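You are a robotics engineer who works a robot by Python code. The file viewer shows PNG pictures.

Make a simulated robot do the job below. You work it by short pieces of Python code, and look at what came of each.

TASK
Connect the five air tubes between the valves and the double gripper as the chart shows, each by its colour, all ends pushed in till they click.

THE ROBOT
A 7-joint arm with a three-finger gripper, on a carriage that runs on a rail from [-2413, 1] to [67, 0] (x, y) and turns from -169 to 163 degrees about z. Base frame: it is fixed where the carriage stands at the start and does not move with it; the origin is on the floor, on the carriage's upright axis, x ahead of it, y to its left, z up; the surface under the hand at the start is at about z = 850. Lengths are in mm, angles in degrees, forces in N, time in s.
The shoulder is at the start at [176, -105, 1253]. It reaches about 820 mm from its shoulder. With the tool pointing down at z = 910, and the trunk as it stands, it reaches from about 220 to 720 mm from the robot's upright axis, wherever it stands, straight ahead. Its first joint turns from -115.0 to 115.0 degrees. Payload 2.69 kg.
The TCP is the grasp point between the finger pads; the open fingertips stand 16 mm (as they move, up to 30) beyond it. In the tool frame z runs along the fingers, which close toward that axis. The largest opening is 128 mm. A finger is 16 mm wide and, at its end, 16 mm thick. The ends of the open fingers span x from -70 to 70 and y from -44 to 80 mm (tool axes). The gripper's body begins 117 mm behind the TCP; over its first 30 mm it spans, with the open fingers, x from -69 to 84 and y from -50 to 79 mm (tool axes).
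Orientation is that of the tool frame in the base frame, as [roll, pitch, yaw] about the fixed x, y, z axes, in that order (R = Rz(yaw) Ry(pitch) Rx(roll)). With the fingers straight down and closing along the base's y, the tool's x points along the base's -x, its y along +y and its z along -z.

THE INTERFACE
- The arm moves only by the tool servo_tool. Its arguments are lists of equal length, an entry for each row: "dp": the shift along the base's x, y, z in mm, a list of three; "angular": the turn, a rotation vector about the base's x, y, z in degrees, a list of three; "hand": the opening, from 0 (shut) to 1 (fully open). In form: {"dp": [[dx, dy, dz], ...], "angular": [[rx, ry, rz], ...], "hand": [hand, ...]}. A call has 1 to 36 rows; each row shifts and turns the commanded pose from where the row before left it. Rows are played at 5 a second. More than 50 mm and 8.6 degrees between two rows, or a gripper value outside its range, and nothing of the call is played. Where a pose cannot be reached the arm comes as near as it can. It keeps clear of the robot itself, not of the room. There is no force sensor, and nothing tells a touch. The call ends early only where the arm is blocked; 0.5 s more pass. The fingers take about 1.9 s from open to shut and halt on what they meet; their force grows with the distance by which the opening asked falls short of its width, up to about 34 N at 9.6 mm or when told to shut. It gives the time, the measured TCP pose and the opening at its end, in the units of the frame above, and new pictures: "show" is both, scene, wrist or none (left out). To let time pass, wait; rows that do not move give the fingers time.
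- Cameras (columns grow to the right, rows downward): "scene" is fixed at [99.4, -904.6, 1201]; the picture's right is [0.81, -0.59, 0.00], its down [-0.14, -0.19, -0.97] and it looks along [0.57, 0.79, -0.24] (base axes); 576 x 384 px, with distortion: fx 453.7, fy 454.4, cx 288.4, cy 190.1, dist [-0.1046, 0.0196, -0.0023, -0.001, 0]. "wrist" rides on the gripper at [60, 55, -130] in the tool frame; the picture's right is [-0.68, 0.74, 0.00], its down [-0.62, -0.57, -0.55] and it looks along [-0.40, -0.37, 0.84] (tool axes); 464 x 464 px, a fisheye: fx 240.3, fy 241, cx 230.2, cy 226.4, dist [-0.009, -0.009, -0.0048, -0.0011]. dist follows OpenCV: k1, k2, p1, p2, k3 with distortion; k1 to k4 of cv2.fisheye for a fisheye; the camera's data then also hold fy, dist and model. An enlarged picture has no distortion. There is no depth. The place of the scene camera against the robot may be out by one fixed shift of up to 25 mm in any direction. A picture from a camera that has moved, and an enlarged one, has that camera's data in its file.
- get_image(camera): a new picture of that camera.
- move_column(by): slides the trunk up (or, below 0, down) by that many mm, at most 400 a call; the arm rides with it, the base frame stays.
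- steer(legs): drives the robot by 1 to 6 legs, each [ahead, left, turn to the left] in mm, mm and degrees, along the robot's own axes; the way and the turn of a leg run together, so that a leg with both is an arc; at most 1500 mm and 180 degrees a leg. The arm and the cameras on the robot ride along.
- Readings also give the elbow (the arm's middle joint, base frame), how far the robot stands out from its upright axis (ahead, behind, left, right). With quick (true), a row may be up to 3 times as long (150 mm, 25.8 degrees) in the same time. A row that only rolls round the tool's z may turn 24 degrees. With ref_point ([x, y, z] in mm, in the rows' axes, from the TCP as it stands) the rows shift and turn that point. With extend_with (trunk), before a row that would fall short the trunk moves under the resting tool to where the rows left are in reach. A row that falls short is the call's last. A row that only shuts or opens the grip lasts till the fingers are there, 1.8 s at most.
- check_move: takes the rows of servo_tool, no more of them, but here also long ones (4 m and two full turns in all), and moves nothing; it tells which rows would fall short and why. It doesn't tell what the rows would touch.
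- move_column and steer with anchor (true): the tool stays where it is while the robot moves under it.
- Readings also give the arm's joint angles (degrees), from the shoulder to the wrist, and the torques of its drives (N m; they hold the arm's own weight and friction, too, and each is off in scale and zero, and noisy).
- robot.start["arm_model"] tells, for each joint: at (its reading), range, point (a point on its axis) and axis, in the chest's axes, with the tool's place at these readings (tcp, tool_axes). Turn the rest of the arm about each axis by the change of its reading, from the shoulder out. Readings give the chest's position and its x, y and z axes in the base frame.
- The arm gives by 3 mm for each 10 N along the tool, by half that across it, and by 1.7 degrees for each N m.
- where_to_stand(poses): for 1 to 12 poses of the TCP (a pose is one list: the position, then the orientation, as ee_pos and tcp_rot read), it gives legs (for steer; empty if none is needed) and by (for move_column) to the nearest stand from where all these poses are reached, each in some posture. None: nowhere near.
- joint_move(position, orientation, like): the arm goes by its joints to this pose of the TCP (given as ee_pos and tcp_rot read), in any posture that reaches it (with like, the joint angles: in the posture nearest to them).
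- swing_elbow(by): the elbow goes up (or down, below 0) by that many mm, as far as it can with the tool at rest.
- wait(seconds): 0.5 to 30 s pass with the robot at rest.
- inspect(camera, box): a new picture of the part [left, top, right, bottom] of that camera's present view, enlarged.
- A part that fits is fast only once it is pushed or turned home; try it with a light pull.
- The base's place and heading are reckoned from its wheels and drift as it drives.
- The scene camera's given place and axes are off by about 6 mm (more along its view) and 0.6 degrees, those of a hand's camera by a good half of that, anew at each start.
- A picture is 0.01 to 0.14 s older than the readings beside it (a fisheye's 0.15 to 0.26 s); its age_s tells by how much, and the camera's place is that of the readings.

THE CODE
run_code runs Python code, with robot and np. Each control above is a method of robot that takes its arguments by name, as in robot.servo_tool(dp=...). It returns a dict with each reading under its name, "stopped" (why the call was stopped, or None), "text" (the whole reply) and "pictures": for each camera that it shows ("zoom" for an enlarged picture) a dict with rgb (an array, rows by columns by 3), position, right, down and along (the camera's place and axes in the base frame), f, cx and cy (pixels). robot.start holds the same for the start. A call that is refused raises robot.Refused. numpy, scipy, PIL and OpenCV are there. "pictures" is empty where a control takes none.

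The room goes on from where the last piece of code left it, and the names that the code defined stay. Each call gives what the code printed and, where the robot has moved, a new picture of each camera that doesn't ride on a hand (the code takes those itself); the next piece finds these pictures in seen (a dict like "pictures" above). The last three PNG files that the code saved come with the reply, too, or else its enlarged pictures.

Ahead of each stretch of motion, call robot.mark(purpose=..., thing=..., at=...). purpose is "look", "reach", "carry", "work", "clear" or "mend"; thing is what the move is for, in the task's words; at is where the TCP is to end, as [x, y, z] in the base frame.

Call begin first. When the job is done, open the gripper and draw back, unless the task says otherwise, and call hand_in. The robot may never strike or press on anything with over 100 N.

Request:
begin()

```text
The code runs in /workdir/runs/start0.
time_s: 0.0
ee_pos: [406.6, -383.7, 1238.6]
tcp_rot: [-179.9, -0.1, 180.0]
gripper_width: 127.9
joint angles: [42.1, 8.3, 19.1, 82.9, -27.9, 93.3, -78.3]
joint torques: [-0.62, -0.88, -11.39, -5.74, 0.01, 0.02, 0.07]
elbow: [256.4, -202.9, 1533.7]
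trunk travel left (down, up): [-890.0, 100.0]
robot x, y, heading: [0.6, 2.1, -0.2]
stands out: [488.0, 2623.0, 229.0, 435.0]
chest position: [-0.3, -0.5, 1272.3]
chest axes: [[1.0, 0.0, 0.0], [0.0, 1.0, 0.0], [0.0, 0.0, 1.0]]
at 0 s; pictures: scene
```

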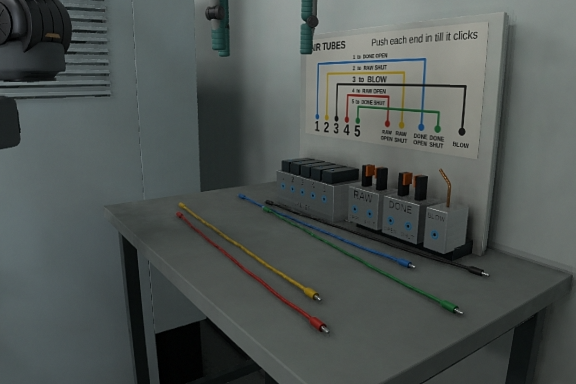

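```python
import json
from PIL import Image
print({k:v for k,v in robot.start.items() if k not in('pictures','text')})
print(robot.start['text'])
for k,v in robot.start['pictures'].items(): print(k,{a:b for a,b in v.items() if a!='rgb'})
r=robot.get_image(camera='wrist')
print(r['text'])
w=r['pictures']['wrist']; print({a:b for a,b in w.items() if a!='rgb'})
Image.fromarray(w['rgb']).resize((928,928),Image.LANCZOS).save('w0.png')
r=robot.inspect(camera='scene',box=[295,20,495,170]); z=r['pictures']['zoom']; print({a:b for a,b in z.items() if a!='rgb'}, z['rgb'].shape)
Image.fromarray(z['rgb']).save('z1.png')
r=robot.inspect(camera='scene',box=[265,140,495,280]); z=r['pictures']['zoom']
Image.fromarray(z['rgb']).save('z2.png')
```

```text
{'stopped': None, 'time_s': 0.0, 'ee_pos': [406.6, -383.7, 1238.6], 'tcp_rot': [-179.9, -0.1, 180.0], 'gripper_width': 127.9, 'joint angles': [42.1, 8.3, 19.1, 82.9, -27.9, 93.3, -78.3], 'joint torques': [-0.62, -0.88, -11.39, -5.74, 0.01, 0.02, 0.07], 'elbow': [256.4, -202.9, 1533.7], 'trunk travel left (down, up)': [-890.0, 100.0], 'robot x, y, heading': [0.6, 2.1, -0.2], 'stands out': [488.0, 2623.0, 229.0, 435.0], 'chest position': [-0.3, -0.5, 1272.3], 'chest axes': [[1.0, 0.0, 0.0], [0.0, 1.0, 0.0], [0.0, 0.0, 1.0]], 'arm_model': {'at': [42.12, 8.25, 19.05, 82.89, -27.91, 93.29, -78.29], 'range': [[-112.0, 112.0], [-135.0, 135.0], [-18.0, 155.0], [2.0, 147.0], [-164.0, 164.0], [-164.0, 164.0], [-172.0, 172.0]], 'point': [[60.0, 0.0, -100.0], [176.5, -105.3, -20.0], [176.5, -105.3, 0.0], [257.4, -203.1, 260.0], [308.6, -264.9, 278.9], [407.5, -384.3, 246.1], [407.5, -384.3, 176.1]], 'axis': [[0.0, 0.0, -1.0], [0.0, 0.0, -1.0], [0.7702, 0.6378, 0.0], [0.7702, 0.6378, 0.0], [0.624, -0.7535, -0.207], [0.8479, 0.1758, -0.5001], [0.0001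, -0.0001, -1.0]], 'slides': [False, False, False, False, False, False, False], 'tcp': [407.5, -384.3, -33.9], 'tool_axes': [[-1.0, -0.0001, -0.0001], [-0.0001, 1.0, -0.0001], [0.0001, -0.0001, -1.0]]}}
time_s: 0.0
ee_pos: [406.6, -383.7, 1238.6]
tcp_rot: [-179.9, -0.1, 180.0]
gripper_width: 127.9
joint angles: [42.1, 8.3, 19.1, 82.9, -27.9, 93.3, -78.3]
joint torques: [-0.62, -0.88, -11.39, -5.74, 0.01, 0.02, 0.07]
elbow: [256.4, -202.9, 1533.7]
trunk travel left (down, up): [-890.0, 100.0]
robot x, y, heading: [0.6, 2.1, -0.2]
stands out: [488.0, 2623.0, 229.0, 435.0]
chest position: [-0.3, -0.5, 1272.3]
chest axes: [[1.0, 0.0, 0.0], [0.0, 1.0, 0.0], [0.0, 0.0, 1.0]]
scene {'position': array([  99.4, -904.6, 1201. ]), 'right': array([ 0.8106, -0.5856,  0.    ]), 'down': array([-0.138 , -0.191 , -0.9718]), 'along': array([ 0.5691,  0.7878, -0.2356]), 'f': 453.7, 'cx': 288.4, 'cy': 190.1, 'fy': 454.4, 'dist': array([-0.1046,  0.0196, -0.0023, -0.001 ,  0.    ]), 'model': 'radial', 'age_s': 0.089}
wrist {'position': array([ 348.5, -328.4, 1367.7]), 'right': array([6.77e-01, 7.36e-01, 2.00e-04]), 'down': array([ 0.6146, -0.5655,  0.55  ]), 'along': array([ 0.4049, -0.3722, -0.8352]), 'f': 240.3, 'cx': 230.2, 'cy': 226.4, 'fy': 241.0, 'dist': array([-0.009 , -0.009 , -0.0048, -0.0011]), 'model': 'fisheye', 'age_s': 0.23}
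taken
{'position': array([ 348.5, -328.4, 1367.7]), 'right': array([6.77e-01, 7.36e-01, 2.00e-04]), 'down': array([ 0.6146, -0.5655,  0.55  ]), 'along': array([ 0.4049, -0.3722, -0.8352]), 'f': 240.3, 'cx': 230.2, 'cy': 226.4, 'fy': 241.0, 'dist': array([-0.009 , -0.009 , -0.0048, -0.0011]), 'model': 'fisheye', 'age_s': 0.23}
{'position': array([  99.4, -904.6, 1201. ]), 'right': array([ 0.8106, -0.5856,  0.    ]), 'down': array([-0.138 , -0.191 , -0.9718]), 'along': array([ 0.5691,  0.7878, -0.2356]), 'f': 1119.4, 'cx': 15.3, 'cy': 433.4, 'age_s': 0.089} (384, 576, 3)
at 0 s; pictures: w0.png, z1.png, z2.png
```

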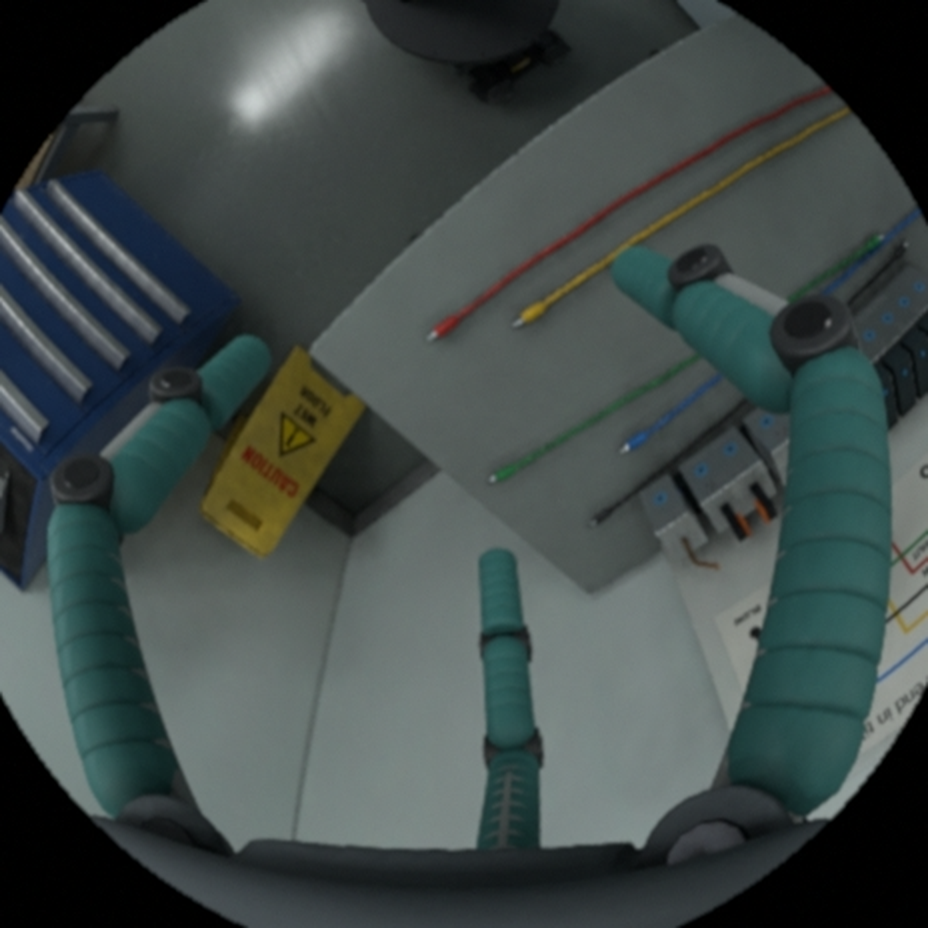

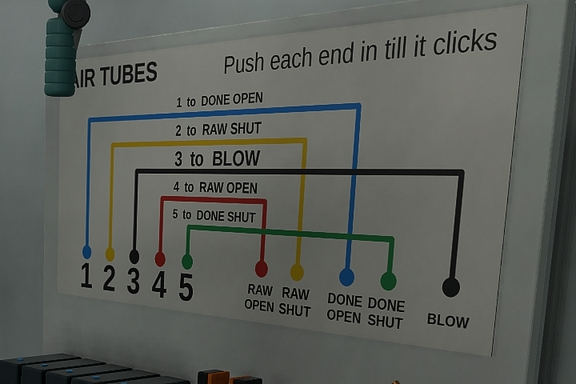

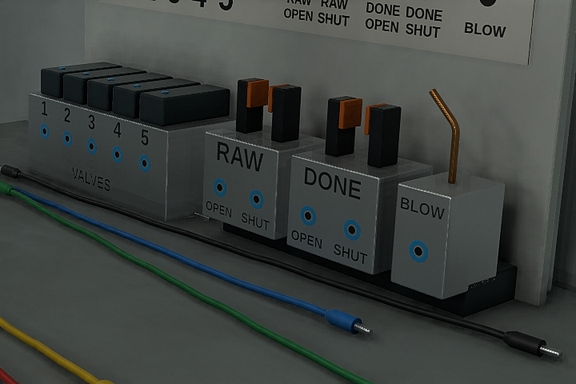

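```python
import cv2
from scipy.spatial.transform import Rotation as Rot
def zoom(cam,box,name=None,scale=1):
    r=robot.inspect(camera=cam,box=box); z=r['pictures']['zoom']
    if name:
        im=Image.fromarray(z['rgb'])
        if scale!=1: im=im.resize((int(im.width*scale),int(im.height*scale)),Image.LANCZOS)
        im.save(name)
    return z
def ray(p,u,v):
    x=(u-p['cx'])/p['f']; y=(v-p['cy'])/p.get('fy',p['f'])
    m=p.get('model')
    if m=='radial':
        K=np.array([[p['f'],0,p['cx']],[0,p['fy'],p['cy']],[0,0,1]])
        x,y=cv2.undistortPoints(np.array([[[u,v]]],float),K,p['dist']).ravel()
        d=np.array([x,y,1])
    elif m=='fisheye':
        td=np.hypot(x,y); t=td; k=p['dist']
        for i in range(30):
            t=td/(1+k[0]*t**2+k[1]*t**4+k[2]*t**6+k[3]*t**8)
        d=np.array([np.sin(t)*x/max(td,1e-9),np.sin(t)*y/max(td,1e-9),np.cos(t)])
    else: d=np.array([x,y,1])
    d=d[0]*p['right']+d[1]*p['down']+d[2]*p['along']
    return np.array(p['position'],float),d/np.linalg.norm(d)
def proj(p,X):
    d=np.array(X,float)-p['position']; c=np.array([d@p['right'],d@p['down'],d@p['along']])
    m=p.get('model')
    if m=='fisheye':
        r=np.hypot(c[0],c[1]); t=np.arctan2(r,c[2]); k=p['dist']
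        td=t*(1+k[0]*t**2+k[1]*t**4+k[2]*t**6+k[3]*t**8)
        x,y=td*c[0]/r,td*c[1]/r
    elif m=='radial':
        x,y=c[0]/c[2],c[1]/c[2]; k1,k2,p1,p2,k3=p['dist']; r2=x*x+y*y
        s=1+k1*r2+k2*r2*r2+k3*r2**3
        x,y=x*s+2*p1*x*y+p2*(r2+2*x*x), y*s+p1*(r2+2*y*y)+2*p2*x*y
    else: x,y=c[0]/c[2],c[1]/c[2]
    return np.array([p['cx']+p['f']*x,p['cy']+p.get('fy',p['f'])*y])
def onz(p,u,v,z):
    o,d=ray(p,u,v); return o+d*(z-o[2])/d[2]
def onx(p,u,v,x):
    o,d=ray(p,u,v); return o+d*(x-o[0])/d[0]
def tri(rays):
    A=np.zeros((3,3));b=np.zeros(3)
    for o,d in rays:
        M=np.eye(3)-np.outer(d,d);A+=M;b+=M@o
    X=np.linalg.solve(A,b)
    return X,[float(np.linalg.norm(np.cross(X-o,d))) for o,d in rays]
np.set_printoptions(precision=1,suppress=True)
S0=robot.start['pictures']['scene']; W0=w
Za=zoom('scene',[270,160,366,224],'za.png',2)
Zb=zoom('scene',[345,180,465,260],'zb.png',2)
Zc=zoom('scene',[290,275,386,339],'zc.png',2)
```

```text
at 0 s; pictures: za.png, zb.png, zc.png
```

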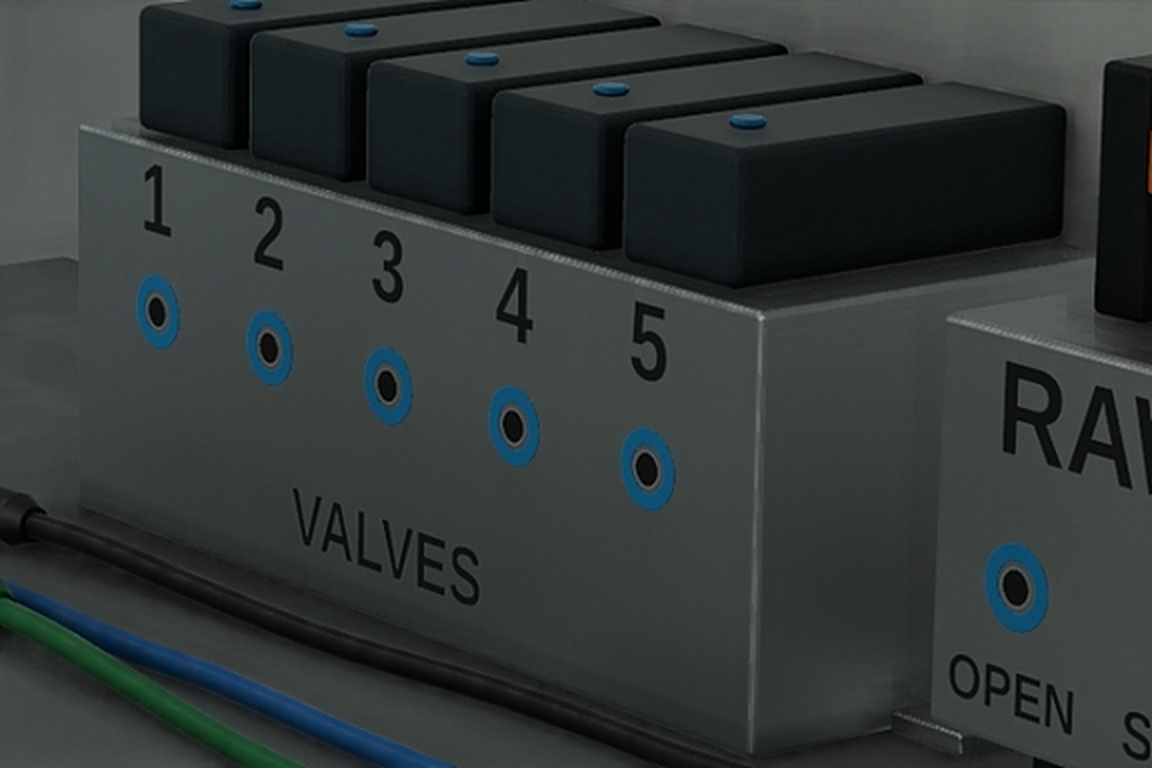

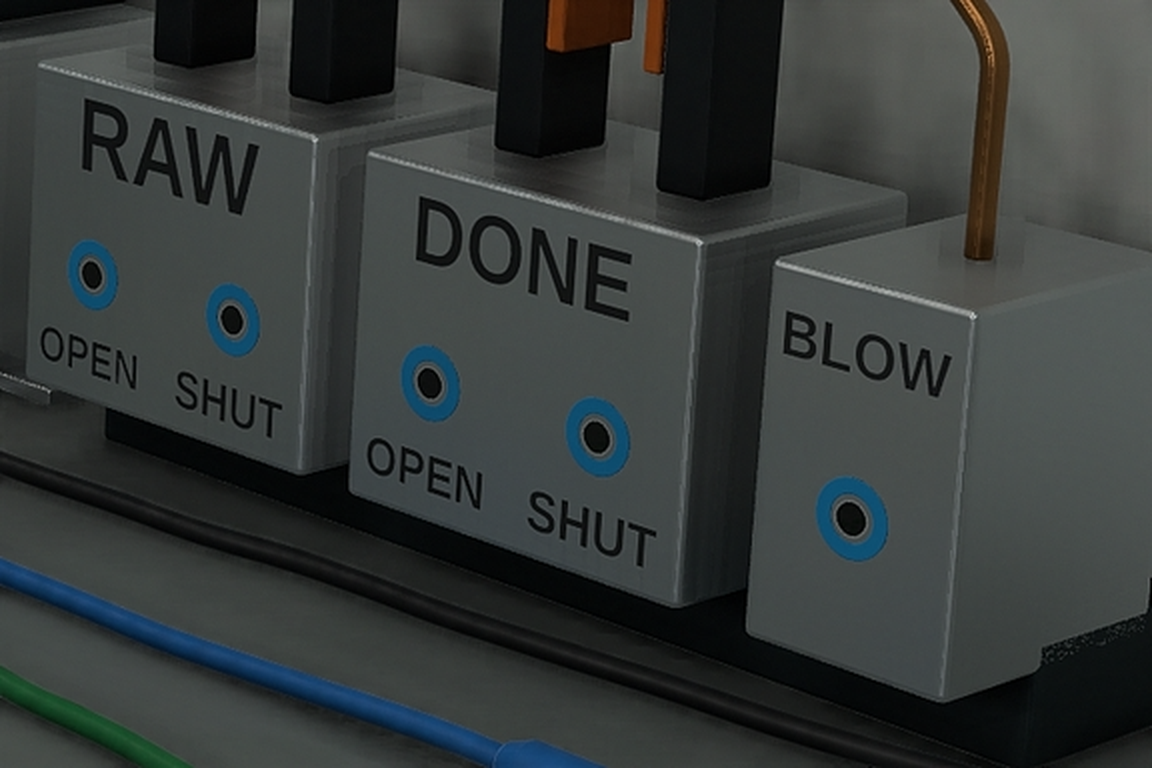

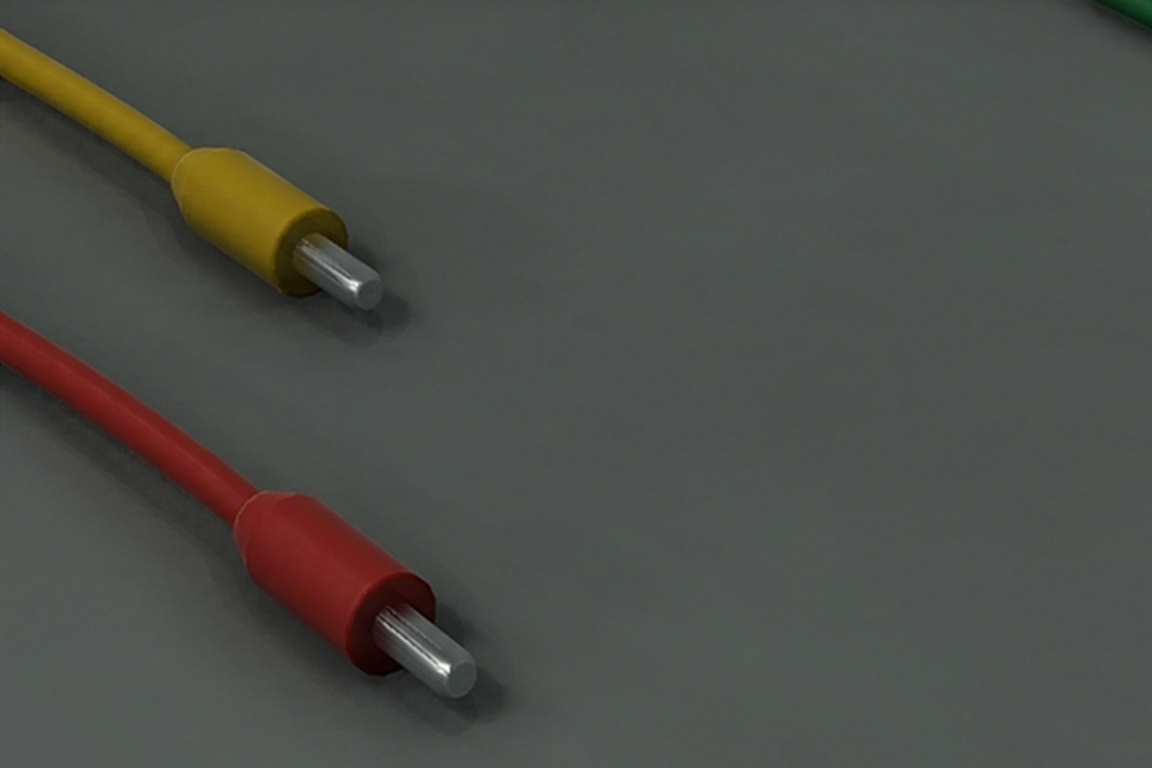

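```python
Zd=zoom('scene',[215,175,311,239],'zd.png',2)
Ze=zoom('scene',[150,185,246,249],'ze.png',2)
Zf=zoom('scene',[390,240,510,320],'zf.png',2)
```

```text
at 0 s; pictures: zd.png, ze.png, zf.png
```

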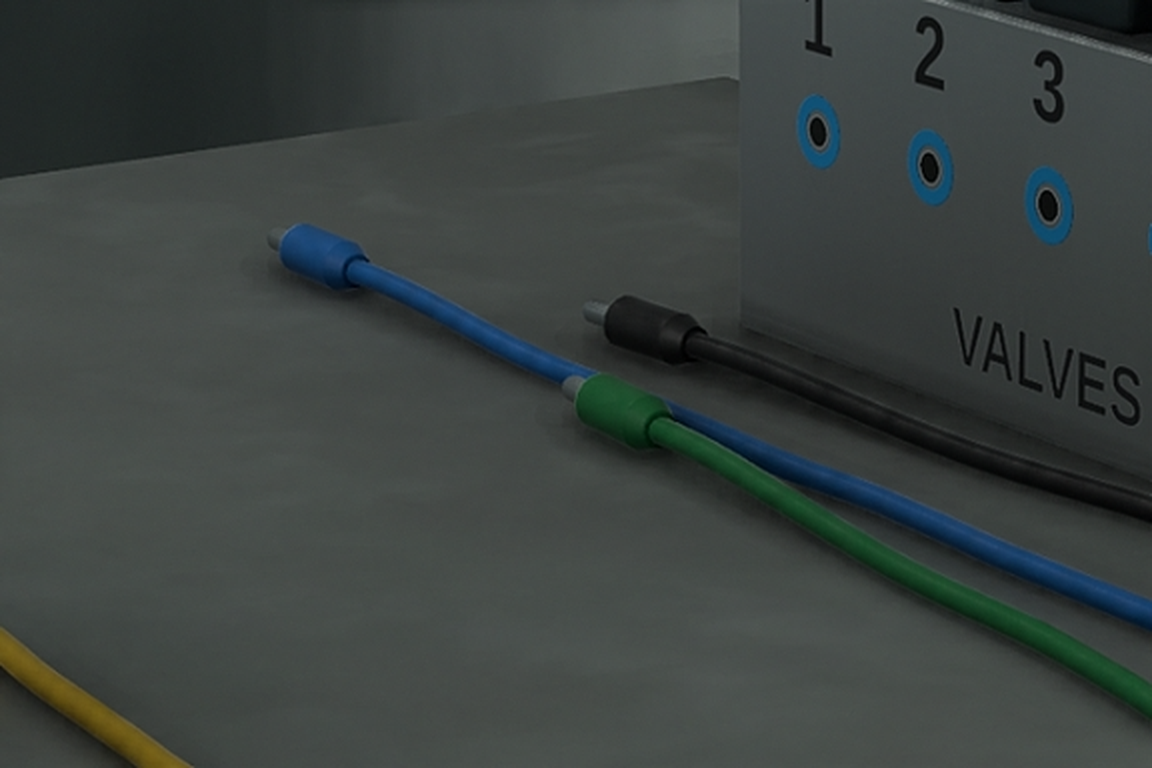

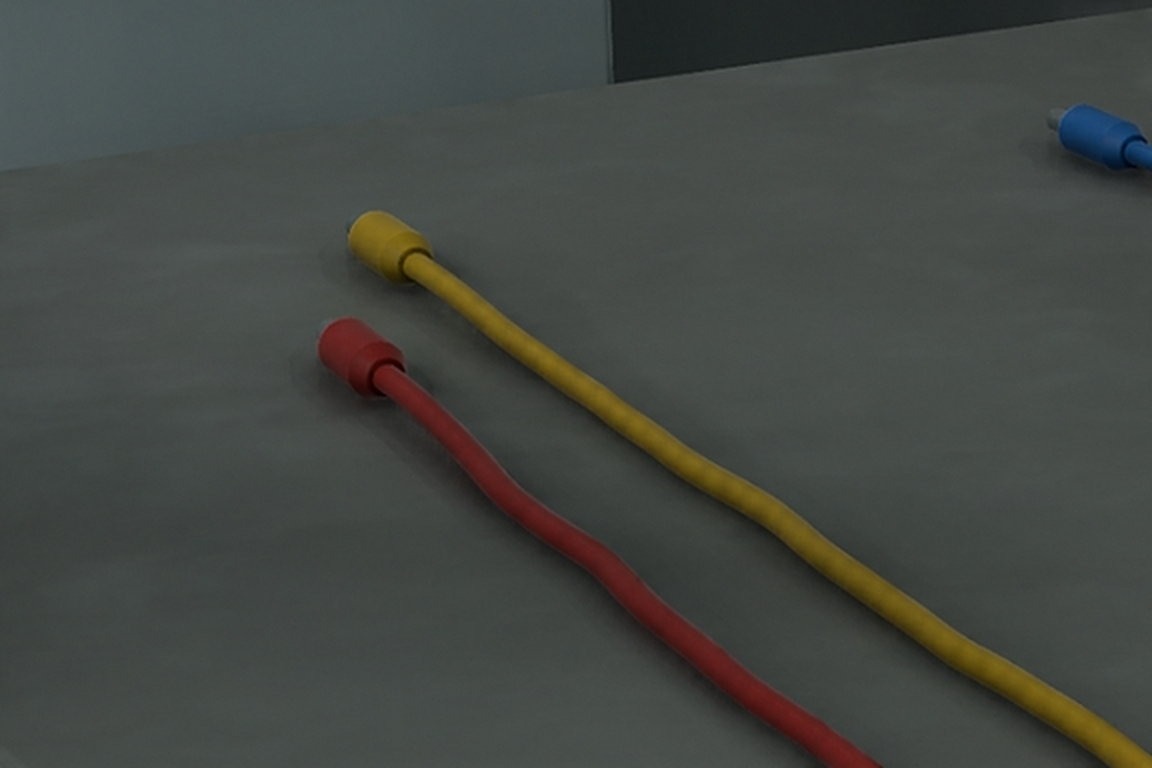

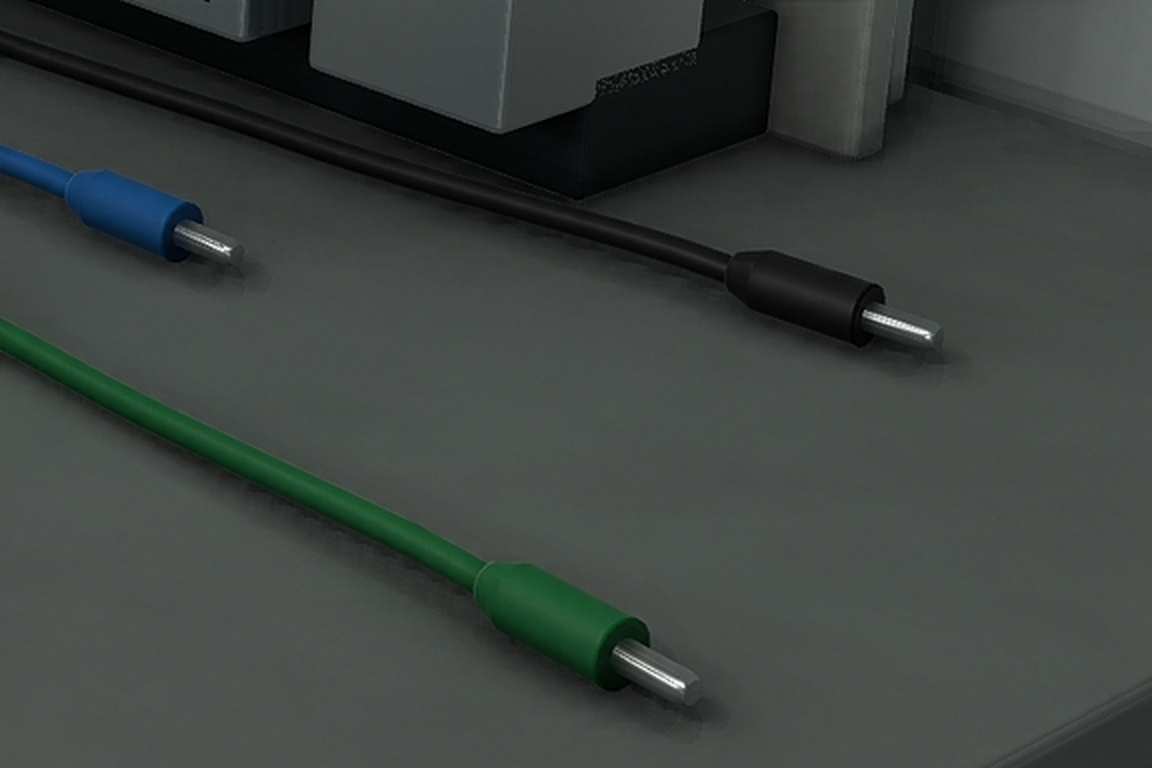

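```python
Wa=zoom('wrist',[200,130,300,230],'wa.png',2)
Wb=zoom('wrist',[230,185,400,300],'wb.png',2)
Wc=zoom('wrist',[380,80,464,200],'wc.png',2)
for z in (Wa,Wb,Wc): print({a:b for a,b in z.items() if a!='rgb'}, z['rgb'].shape)
```

```text
{'position': array([ 348.5, -328.4, 1367.7]), 'right': array([0.7, 0.7, 0. ]), 'down': array([ 0.6, -0.6,  0.6]), 'along': array([ 0.4, -0.4, -0.8]), 'f': 1023.8, 'cx': 137.6, 'cy': 448.0, 'age_s': 0.23} (464, 464, 3)
{'position': array([ 348.5, -328.4, 1367.7]), 'right': array([0.7, 0.7, 0. ]), 'down': array([ 0.6, -0.6,  0.6]), 'along': array([ 0.4, -0.4, -0.8]), 'f': 512.9, 'cx': 0.3, 'cy': 186.3, 'age_s': 0.23} (464, 464, 3)
{'position': array([ 348.5, -328.4, 1367.7]), 'right': array([0.7, 0.7, 0. ]), 'down': array([ 0.6, -0.6,  0.6]), 'along': array([ 0.4, -0.4, -0.8]), 'f': 230.1, 'cx': -29.6, 'cy': 493.2, 'age_s': 0.23} (464, 464, 3)
at 0 s; pictures: wa.png, wb.png, wc.png
```

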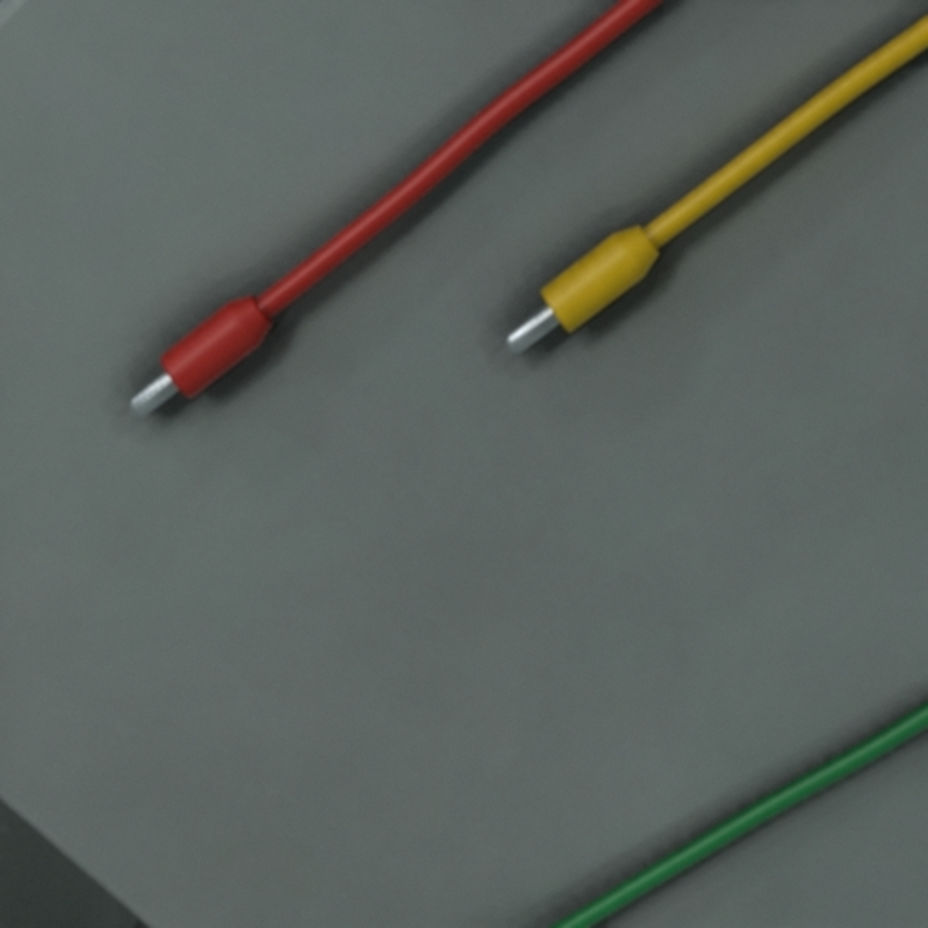

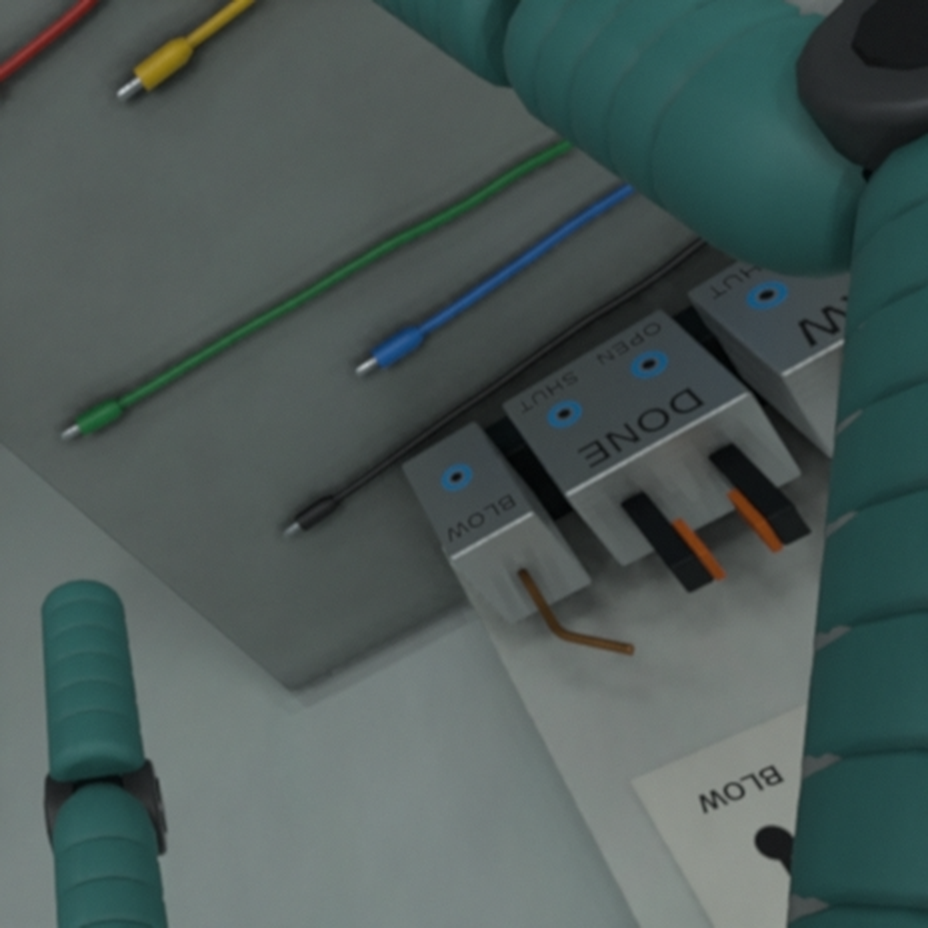

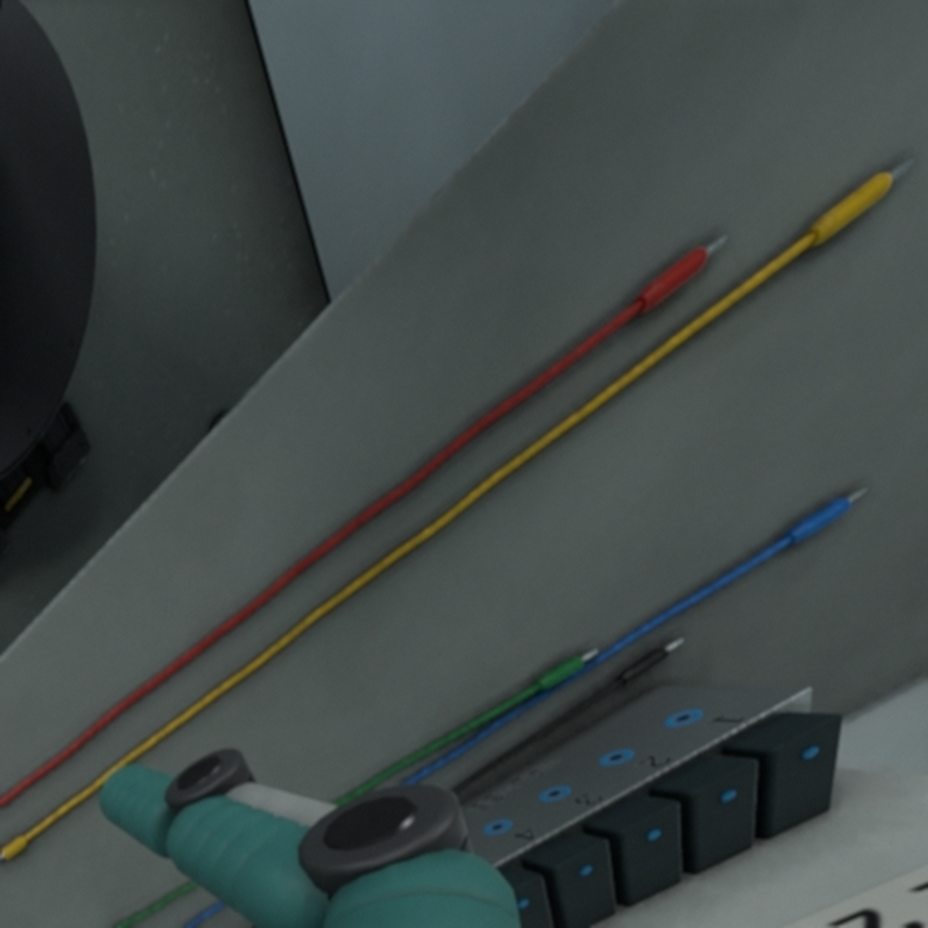

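```python
def R2(p,u,v,s=2): return ray(p,(u+0.5)/s-0.5,(v+0.5)/s-0.5)
obs={
 'redR':[(Zc,460,679),(Wa,135,407)],
 'yelR':[(Zc,371,293),(Wa,511,345)],
 'grnR':[(Zf,696,691),(Wb,64,436)],
 'bluR':[(Zf,238,254),(Wb,358,371)],
 'blkR':[(Zf,939,338),(Wb,286,532)],
 'BLOW':[(Zb,852,518),(Wb,456,477)],
 'DS':[(Zb,597,436),(Wb,564,413)],
 'DO':[(Zb,430,383),(Wb,649,364)],
 'RS':[(Zb,232,319),(Wb,766,295)],
 'v1':[(Za,157,312),(Wc,684,718)],
 'v2':[(Za,270,348),(Wc,616,758)],
 'v3':[(Za,387,386),(Wc,555,794)],
 'v4':[(Za,513,426),(Wc,498,827)],
 'bluL':[(Zd,271,237),(Wc,864,492)],
 'blkL':[(Zd,587,311),(Wc,682,641)],
 'grnL':[(Zd,566,386),(Wc,597,652)],
 'yelL':[(Ze,352,229),(Wc,911,161)],
 'redL':[(Ze,326,330),(Wc,724,238)],
}
P0={}
for k,o in obs.items():
    X,e=tri([R2(*a) for a in o]); P0[k]=X; print(k,X,np.round(e,1))
for nm,(u,v) in {'tblNL':(104,207),'tblFR':(573,272),'board_tl':(306,38)}.items(): print(nm,onz(S0,u,v,850))
print(onz(W0,312/2,350/2,850),onz(W0,591/2,592/2,850),onz(W0,740/2,20/2,850))
```

```text
redR [ 465.  -482.7  861.5] [6.5 6.5]
yelR [ 518.3 -401.7  861.2] [7. 7.]
grnR [ 664.4 -564.5  857.2] [7.6 7.6]
bluR [ 748.9 -403.4  855.8] [8.3 8.3]
blkR [ 830.3 -509.5  853.7] [8.6 8.6]
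BLOW [ 814.2 -394.   904.6] [7.9 7.9]
DS [ 814.2 -326.8  904.5] [8.3 8.3]
DO [ 814.9 -277.9  904.3] [8.3 8.3]
RS [ 814.5 -215.3  904.7] [8.5 8.5]
v1 [815.6 128.7 904.9] [10.1 10.1]
v2 [815.6  82.6 904.9] [9.7 9.7]
v3 [815.8  37.8 904.6] [9.4 9.4]
v4 [815.7  -7.6 904.5] [9.4 9.4]
bluL [750.2 278.3 859.8] [9.6 9.6]
blkL [780.6 175.7 857. ] [9.2 9.2]
grnL [737.7 117.7 858.6] [8.9 8.9]
yelL [557.9 272.4 864.5] [9.5 9.5]
redL [517.4 188.  866.9] [9.1 9.1]
tblNL [394.  411.2 850. ]
tblFR [ 998.2 -599.3  850. ]
board_tl [-2349.1 -4040.2   850. ]
[ 374. -590.  850.] [ 959.5 -587.1  850. ] [380.   79.5 850. ]
at 0 s; pictures: none, as the robot has not moved
```

```python
Zg=zoom('scene',[195,0,330,90],'zg.png',2)
Wd=zoom('wrist',[280,100,440,260],'wd.png',2)
We=zoom('wrist',[10,140,170,300],'we.png',2)
def onz2(p,u,v,z,s=2):
    o,d=R2(p,u,v,s); return o+d*(z-o[2])/d[2]
for nm,pts in {'red':[(133,408),(175,378),(246,322),(264,308)],'yel':[(509,346),(556,313),(634,252),(652,238)]}.items():
    X=[onz2(Wa,*q,857) for q in pts]; print(nm,X,[np.linalg.norm(X[i]-X[0]).round(1) for i in range(4)])
print(np.linalg.norm(onz2(Wa,161,358,857)-onz2(Wa,190,399,857)),np.linalg.norm(onz2(Wa,541,292,857)-onz2(Wa,571,333,857)))
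```

```text
red [array([ 460. , -480.9,  857. ]), array([ 461.7, -467.4,  857. ]), array([ 463.4, -444.1,  857. ]), array([ 463.9, -438.4,  857. ])] [np.float64(0.0), np.float64(13.6), np.float64(36.9), np.float64(42.7)]
yel [array([ 513.1, -399.2,  857. ]), array([ 514.5, -385.2,  857. ]), array([ 515.6, -361.5,  857. ]), array([ 515.9, -356.2,  857. ])] [np.float64(0.0), np.float64(14.1), np.float64(37.8), np.float64(43.1)]
12.92061223165703 13.31526590882798
at 0 s; pictures: zg.png, wd.png, we.png
```

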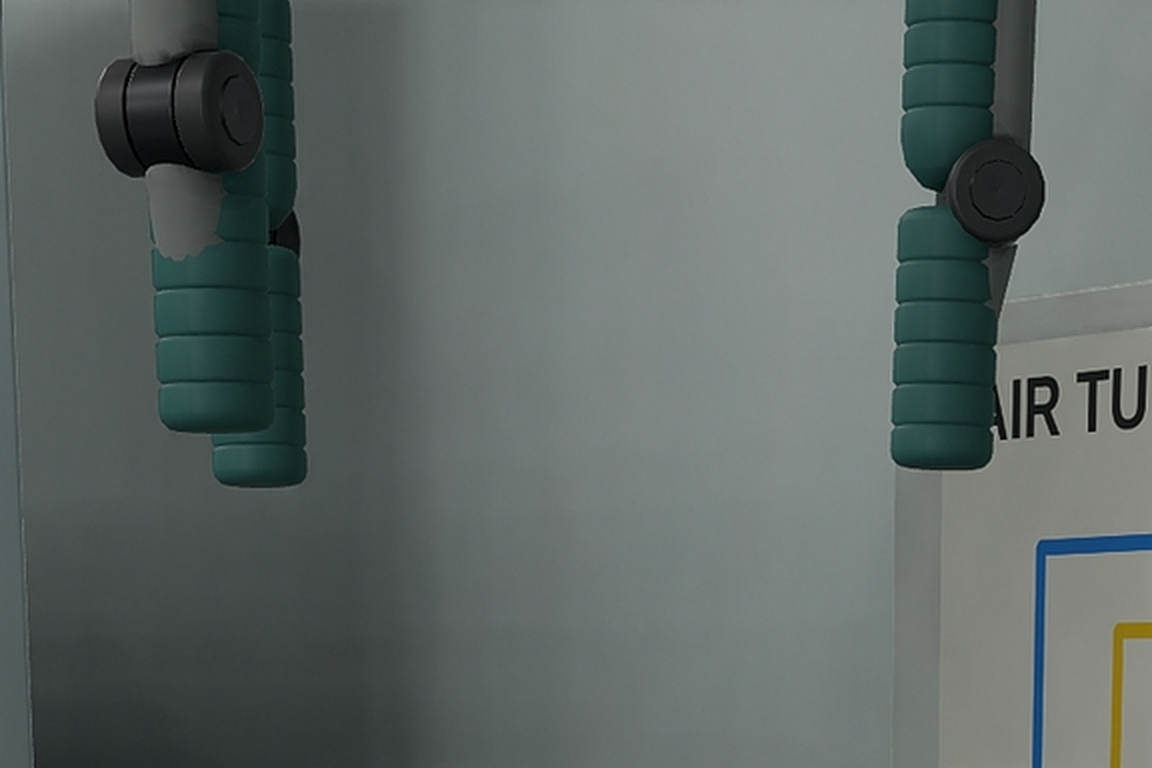

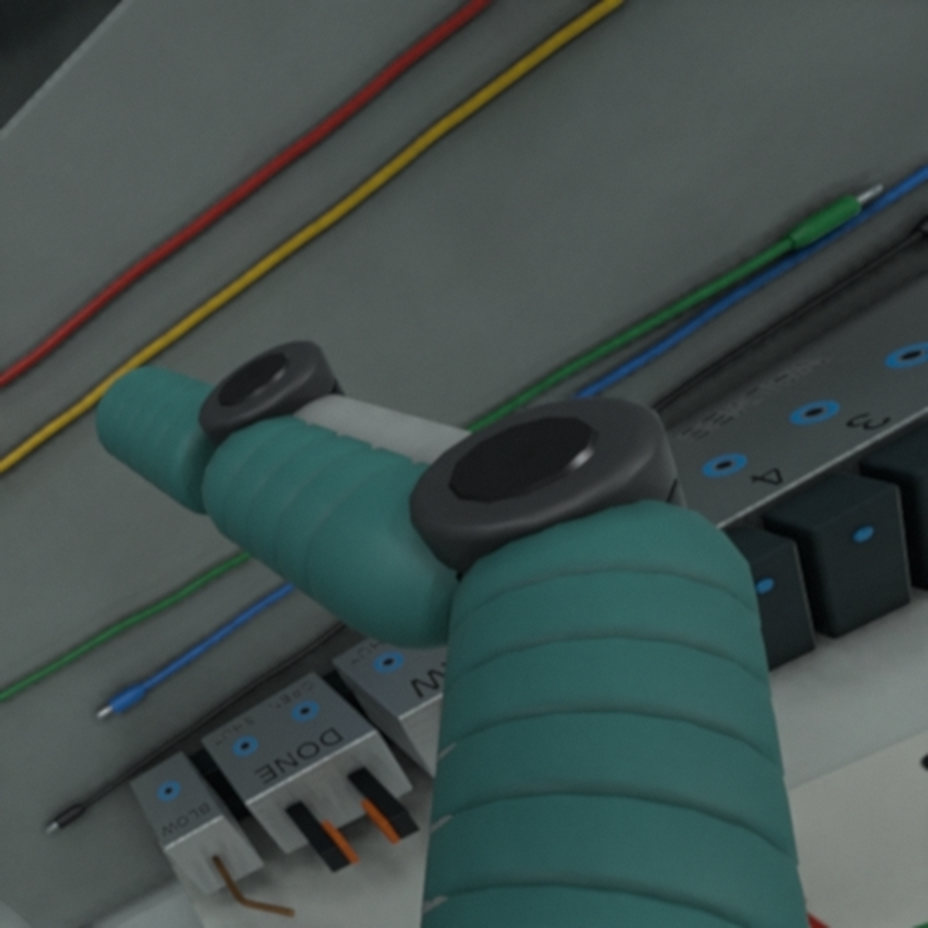

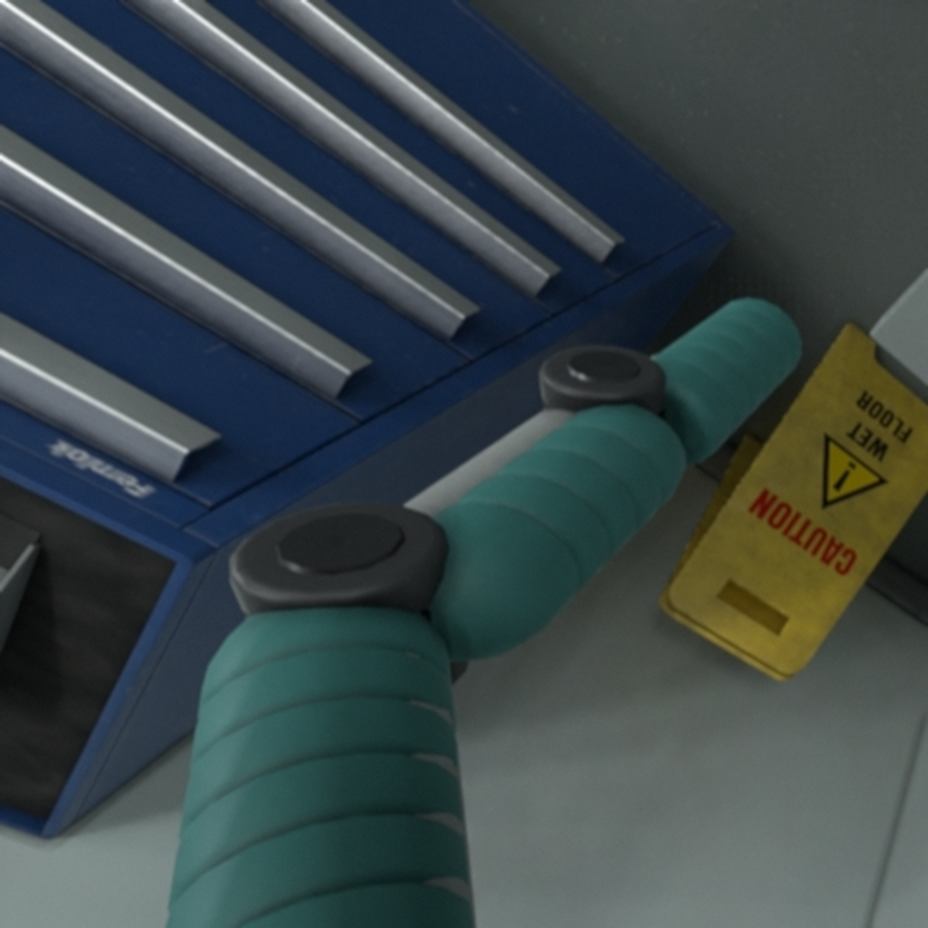

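```python
from scipy.optimize import least_squares
def adj(p,dt,dr):
    q=dict(p); Rm=Rot.from_rotvec(np.radians(dr)).as_matrix()
    q['position']=np.array(p['position'])+dt
    for k in('right','down','along'): q[k]=Rm@p[k]
    return q
keys=list(obs)
def px(u,v,s=2): return np.array([(u+0.5)/s-0.5,(v+0.5)/s-0.5])
def res(x):
    r=[]
    for i,k in enumerate(keys):
        X=x[12+3*i:15+3*i]
        (a,u,v),(b,u2,v2)=obs[k]
        r+=list((proj(adj(a,x[0:3],x[3:6]),X)-px(u,v))/1.0)
        r+=list((proj(adj(b,x[6:9],x[9:12]),X)-px(u2,v2))/1.0)
        if k[-1] in 'LR' and len(k)==4 and k!='BLOW': r.append((X[2]-x[-2])/1.0)
        else: r.append((X[2]-x[-1])/0.3)
    r+=list(x[0:3]/14)+list(x[3:6]/0.4)+list(x[6:9]/2.5)+list(x[9:12]/0.25)
    r.append((x[-2]-857)/5)
    return np.array(r)
x0=np.concatenate([np.zeros(12)]+[P0[k] for k in keys]+[[857,905]])
sol=least_squares(res,x0); x=sol.x
np.set_printoptions(precision=2,suppress=True)
print(x[:12],x[-2:],np.sqrt(np.mean(sol.fun**2)))
P1={k:x[12+3*i:15+3*i] for i,k in enumerate(keys)}
for k in keys: print(k,P1[k])
SC=(x[0:3].copy(),x[3:6].copy())
def projN(p,X):
    d=X-p['position']; c=np.stack([d@p['right'],d@p['down'],d@p['along']],-1)
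    m=p.get('model')
    if m=='fisheye':
        r=np.hypot(c[...,0],c[...,1])+1e-9; t=np.arctan2(r,c[...,2]); k=p['dist']
        td=t*(1+k[0]*t**2+k[1]*t**4+k[2]*t**6+k[3]*t**8); xx,yy=td*c[...,0]/r,td*c[...,1]/r
    elif m=='radial':
        xx,yy=c[...,0]/c[...,2],c[...,1]/c[...,2]; k1,k2,p1,p2,k3=p['dist']; r2=xx*xx+yy*yy
        s=1+k1*r2+k2*r2*r2+k3*r2**3
        xx,yy=xx*s+2*p1*xx*yy+p2*(r2+2*xx*xx), yy*s+p1*(r2+2*yy*yy)+2*p2*xx*yy
    else: xx,yy=c[...,0]/c[...,2],c[...,1]/c[...,2]
    return p['cx']+p['f']*xx,p['cy']+p.get('fy',p['f'])*yy
def topview(ps,z,name,xr=(360,920),yr=(-620,420),s=1.2,gain=1.6):
    xs=np.arange(xr[1],xr[0],-1/s); ys=np.arange(yr[1],yr[0],-1/s)
    X=np.stack(list(np.meshgrid(xs,ys,indexing='ij'))+[np.full((len(xs),len(ys)),z)],-1)
    out=np.zeros(X.shape,np.uint8)
    for p in ps:
        u,v=projN(p,X); h,wd=p['rgb'].shape[:2]
        m=(u>=0)&(u<wd-1)&(v>=0)&(v<h-1)&(((X-p['position'])@p['along']>0)|(p.get('model')=='fisheye'))
        im=cv2.remap(p['rgb'],u.astype(np.float32),v.astype(np.float32),cv2.INTER_CUBIC); out[m]=im[m]
    out=np.clip(out*gain,0,255).astype(np.uint8)
    st=100 if s<2.5 else 20
    for gx in range(int(np.ceil(xr[0]/st))*st,int(xr[1]),st):
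        r=int((xr[1]-gx)*s); out[min(r,len(xs)-1),::4]=255; cv2.putText(out,str(gx),(2,r-2),0,0.4,(255,255,255))
    for gy in range(int(np.ceil(yr[0]/st))*st,int(yr[1]),st):
        c=int((yr[1]-gy)*s); out[::4,min(c,len(ys)-1)]=255; cv2.putText(out,str(gy),(c+2,12),0,0.4,(255,255,255))
    Image.fromarray(out).save(name)
def scene_tiles():
    return [zoom('scene',b) for b in ([90,170,330,330],[270,190,510,350],[150,170,300,270],[250,170,400,270])]
T=scene_tiles()
topview([adj(p,*SC) for p in [S0]+T],x[-2]-3,'top.png')
topview([adj(p,x[6:9],x[9:12]) for p in [W0,Wc,Wd,Wb,Wa]],x[-2]-3,'top2.png')
```

```text
[ -4.18   2.34 -11.67   0.2   -0.3    0.51   0.13  -0.07   0.24  -0.2
  -0.14  -0.18] [857.55 906.14] 0.3426448612134728
redR [ 461.08 -482.47  858.06]
yelR [ 514.38 -401.04  857.91]
grnR [ 658.56 -562.63  857.42]
bluR [ 741.56 -402.51  857.15]
blkR [ 820.98 -507.78  856.91]
BLOW [ 805.21 -392.62  906.15]
DS [ 805.28 -326.07  906.16]
DO [ 805.5  -277.83  906.12]
RS [ 805.33 -215.6   906.18]
v1 [806.26 125.67 906.13]
v2 [806.14  79.85 906.15]
v3 [805.95  35.   906.13]
v4 [806.04 -10.1  906.13]
bluL [743.42 278.79 858.09]
blkL [771.59 173.43 857.35]
grnL [730.45 117.36 857.66]
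yelL [555.87 282.34 856.92]
redL [516.05 198.65 858.01]
at 0 s; pictures: top.png, top2.png
```

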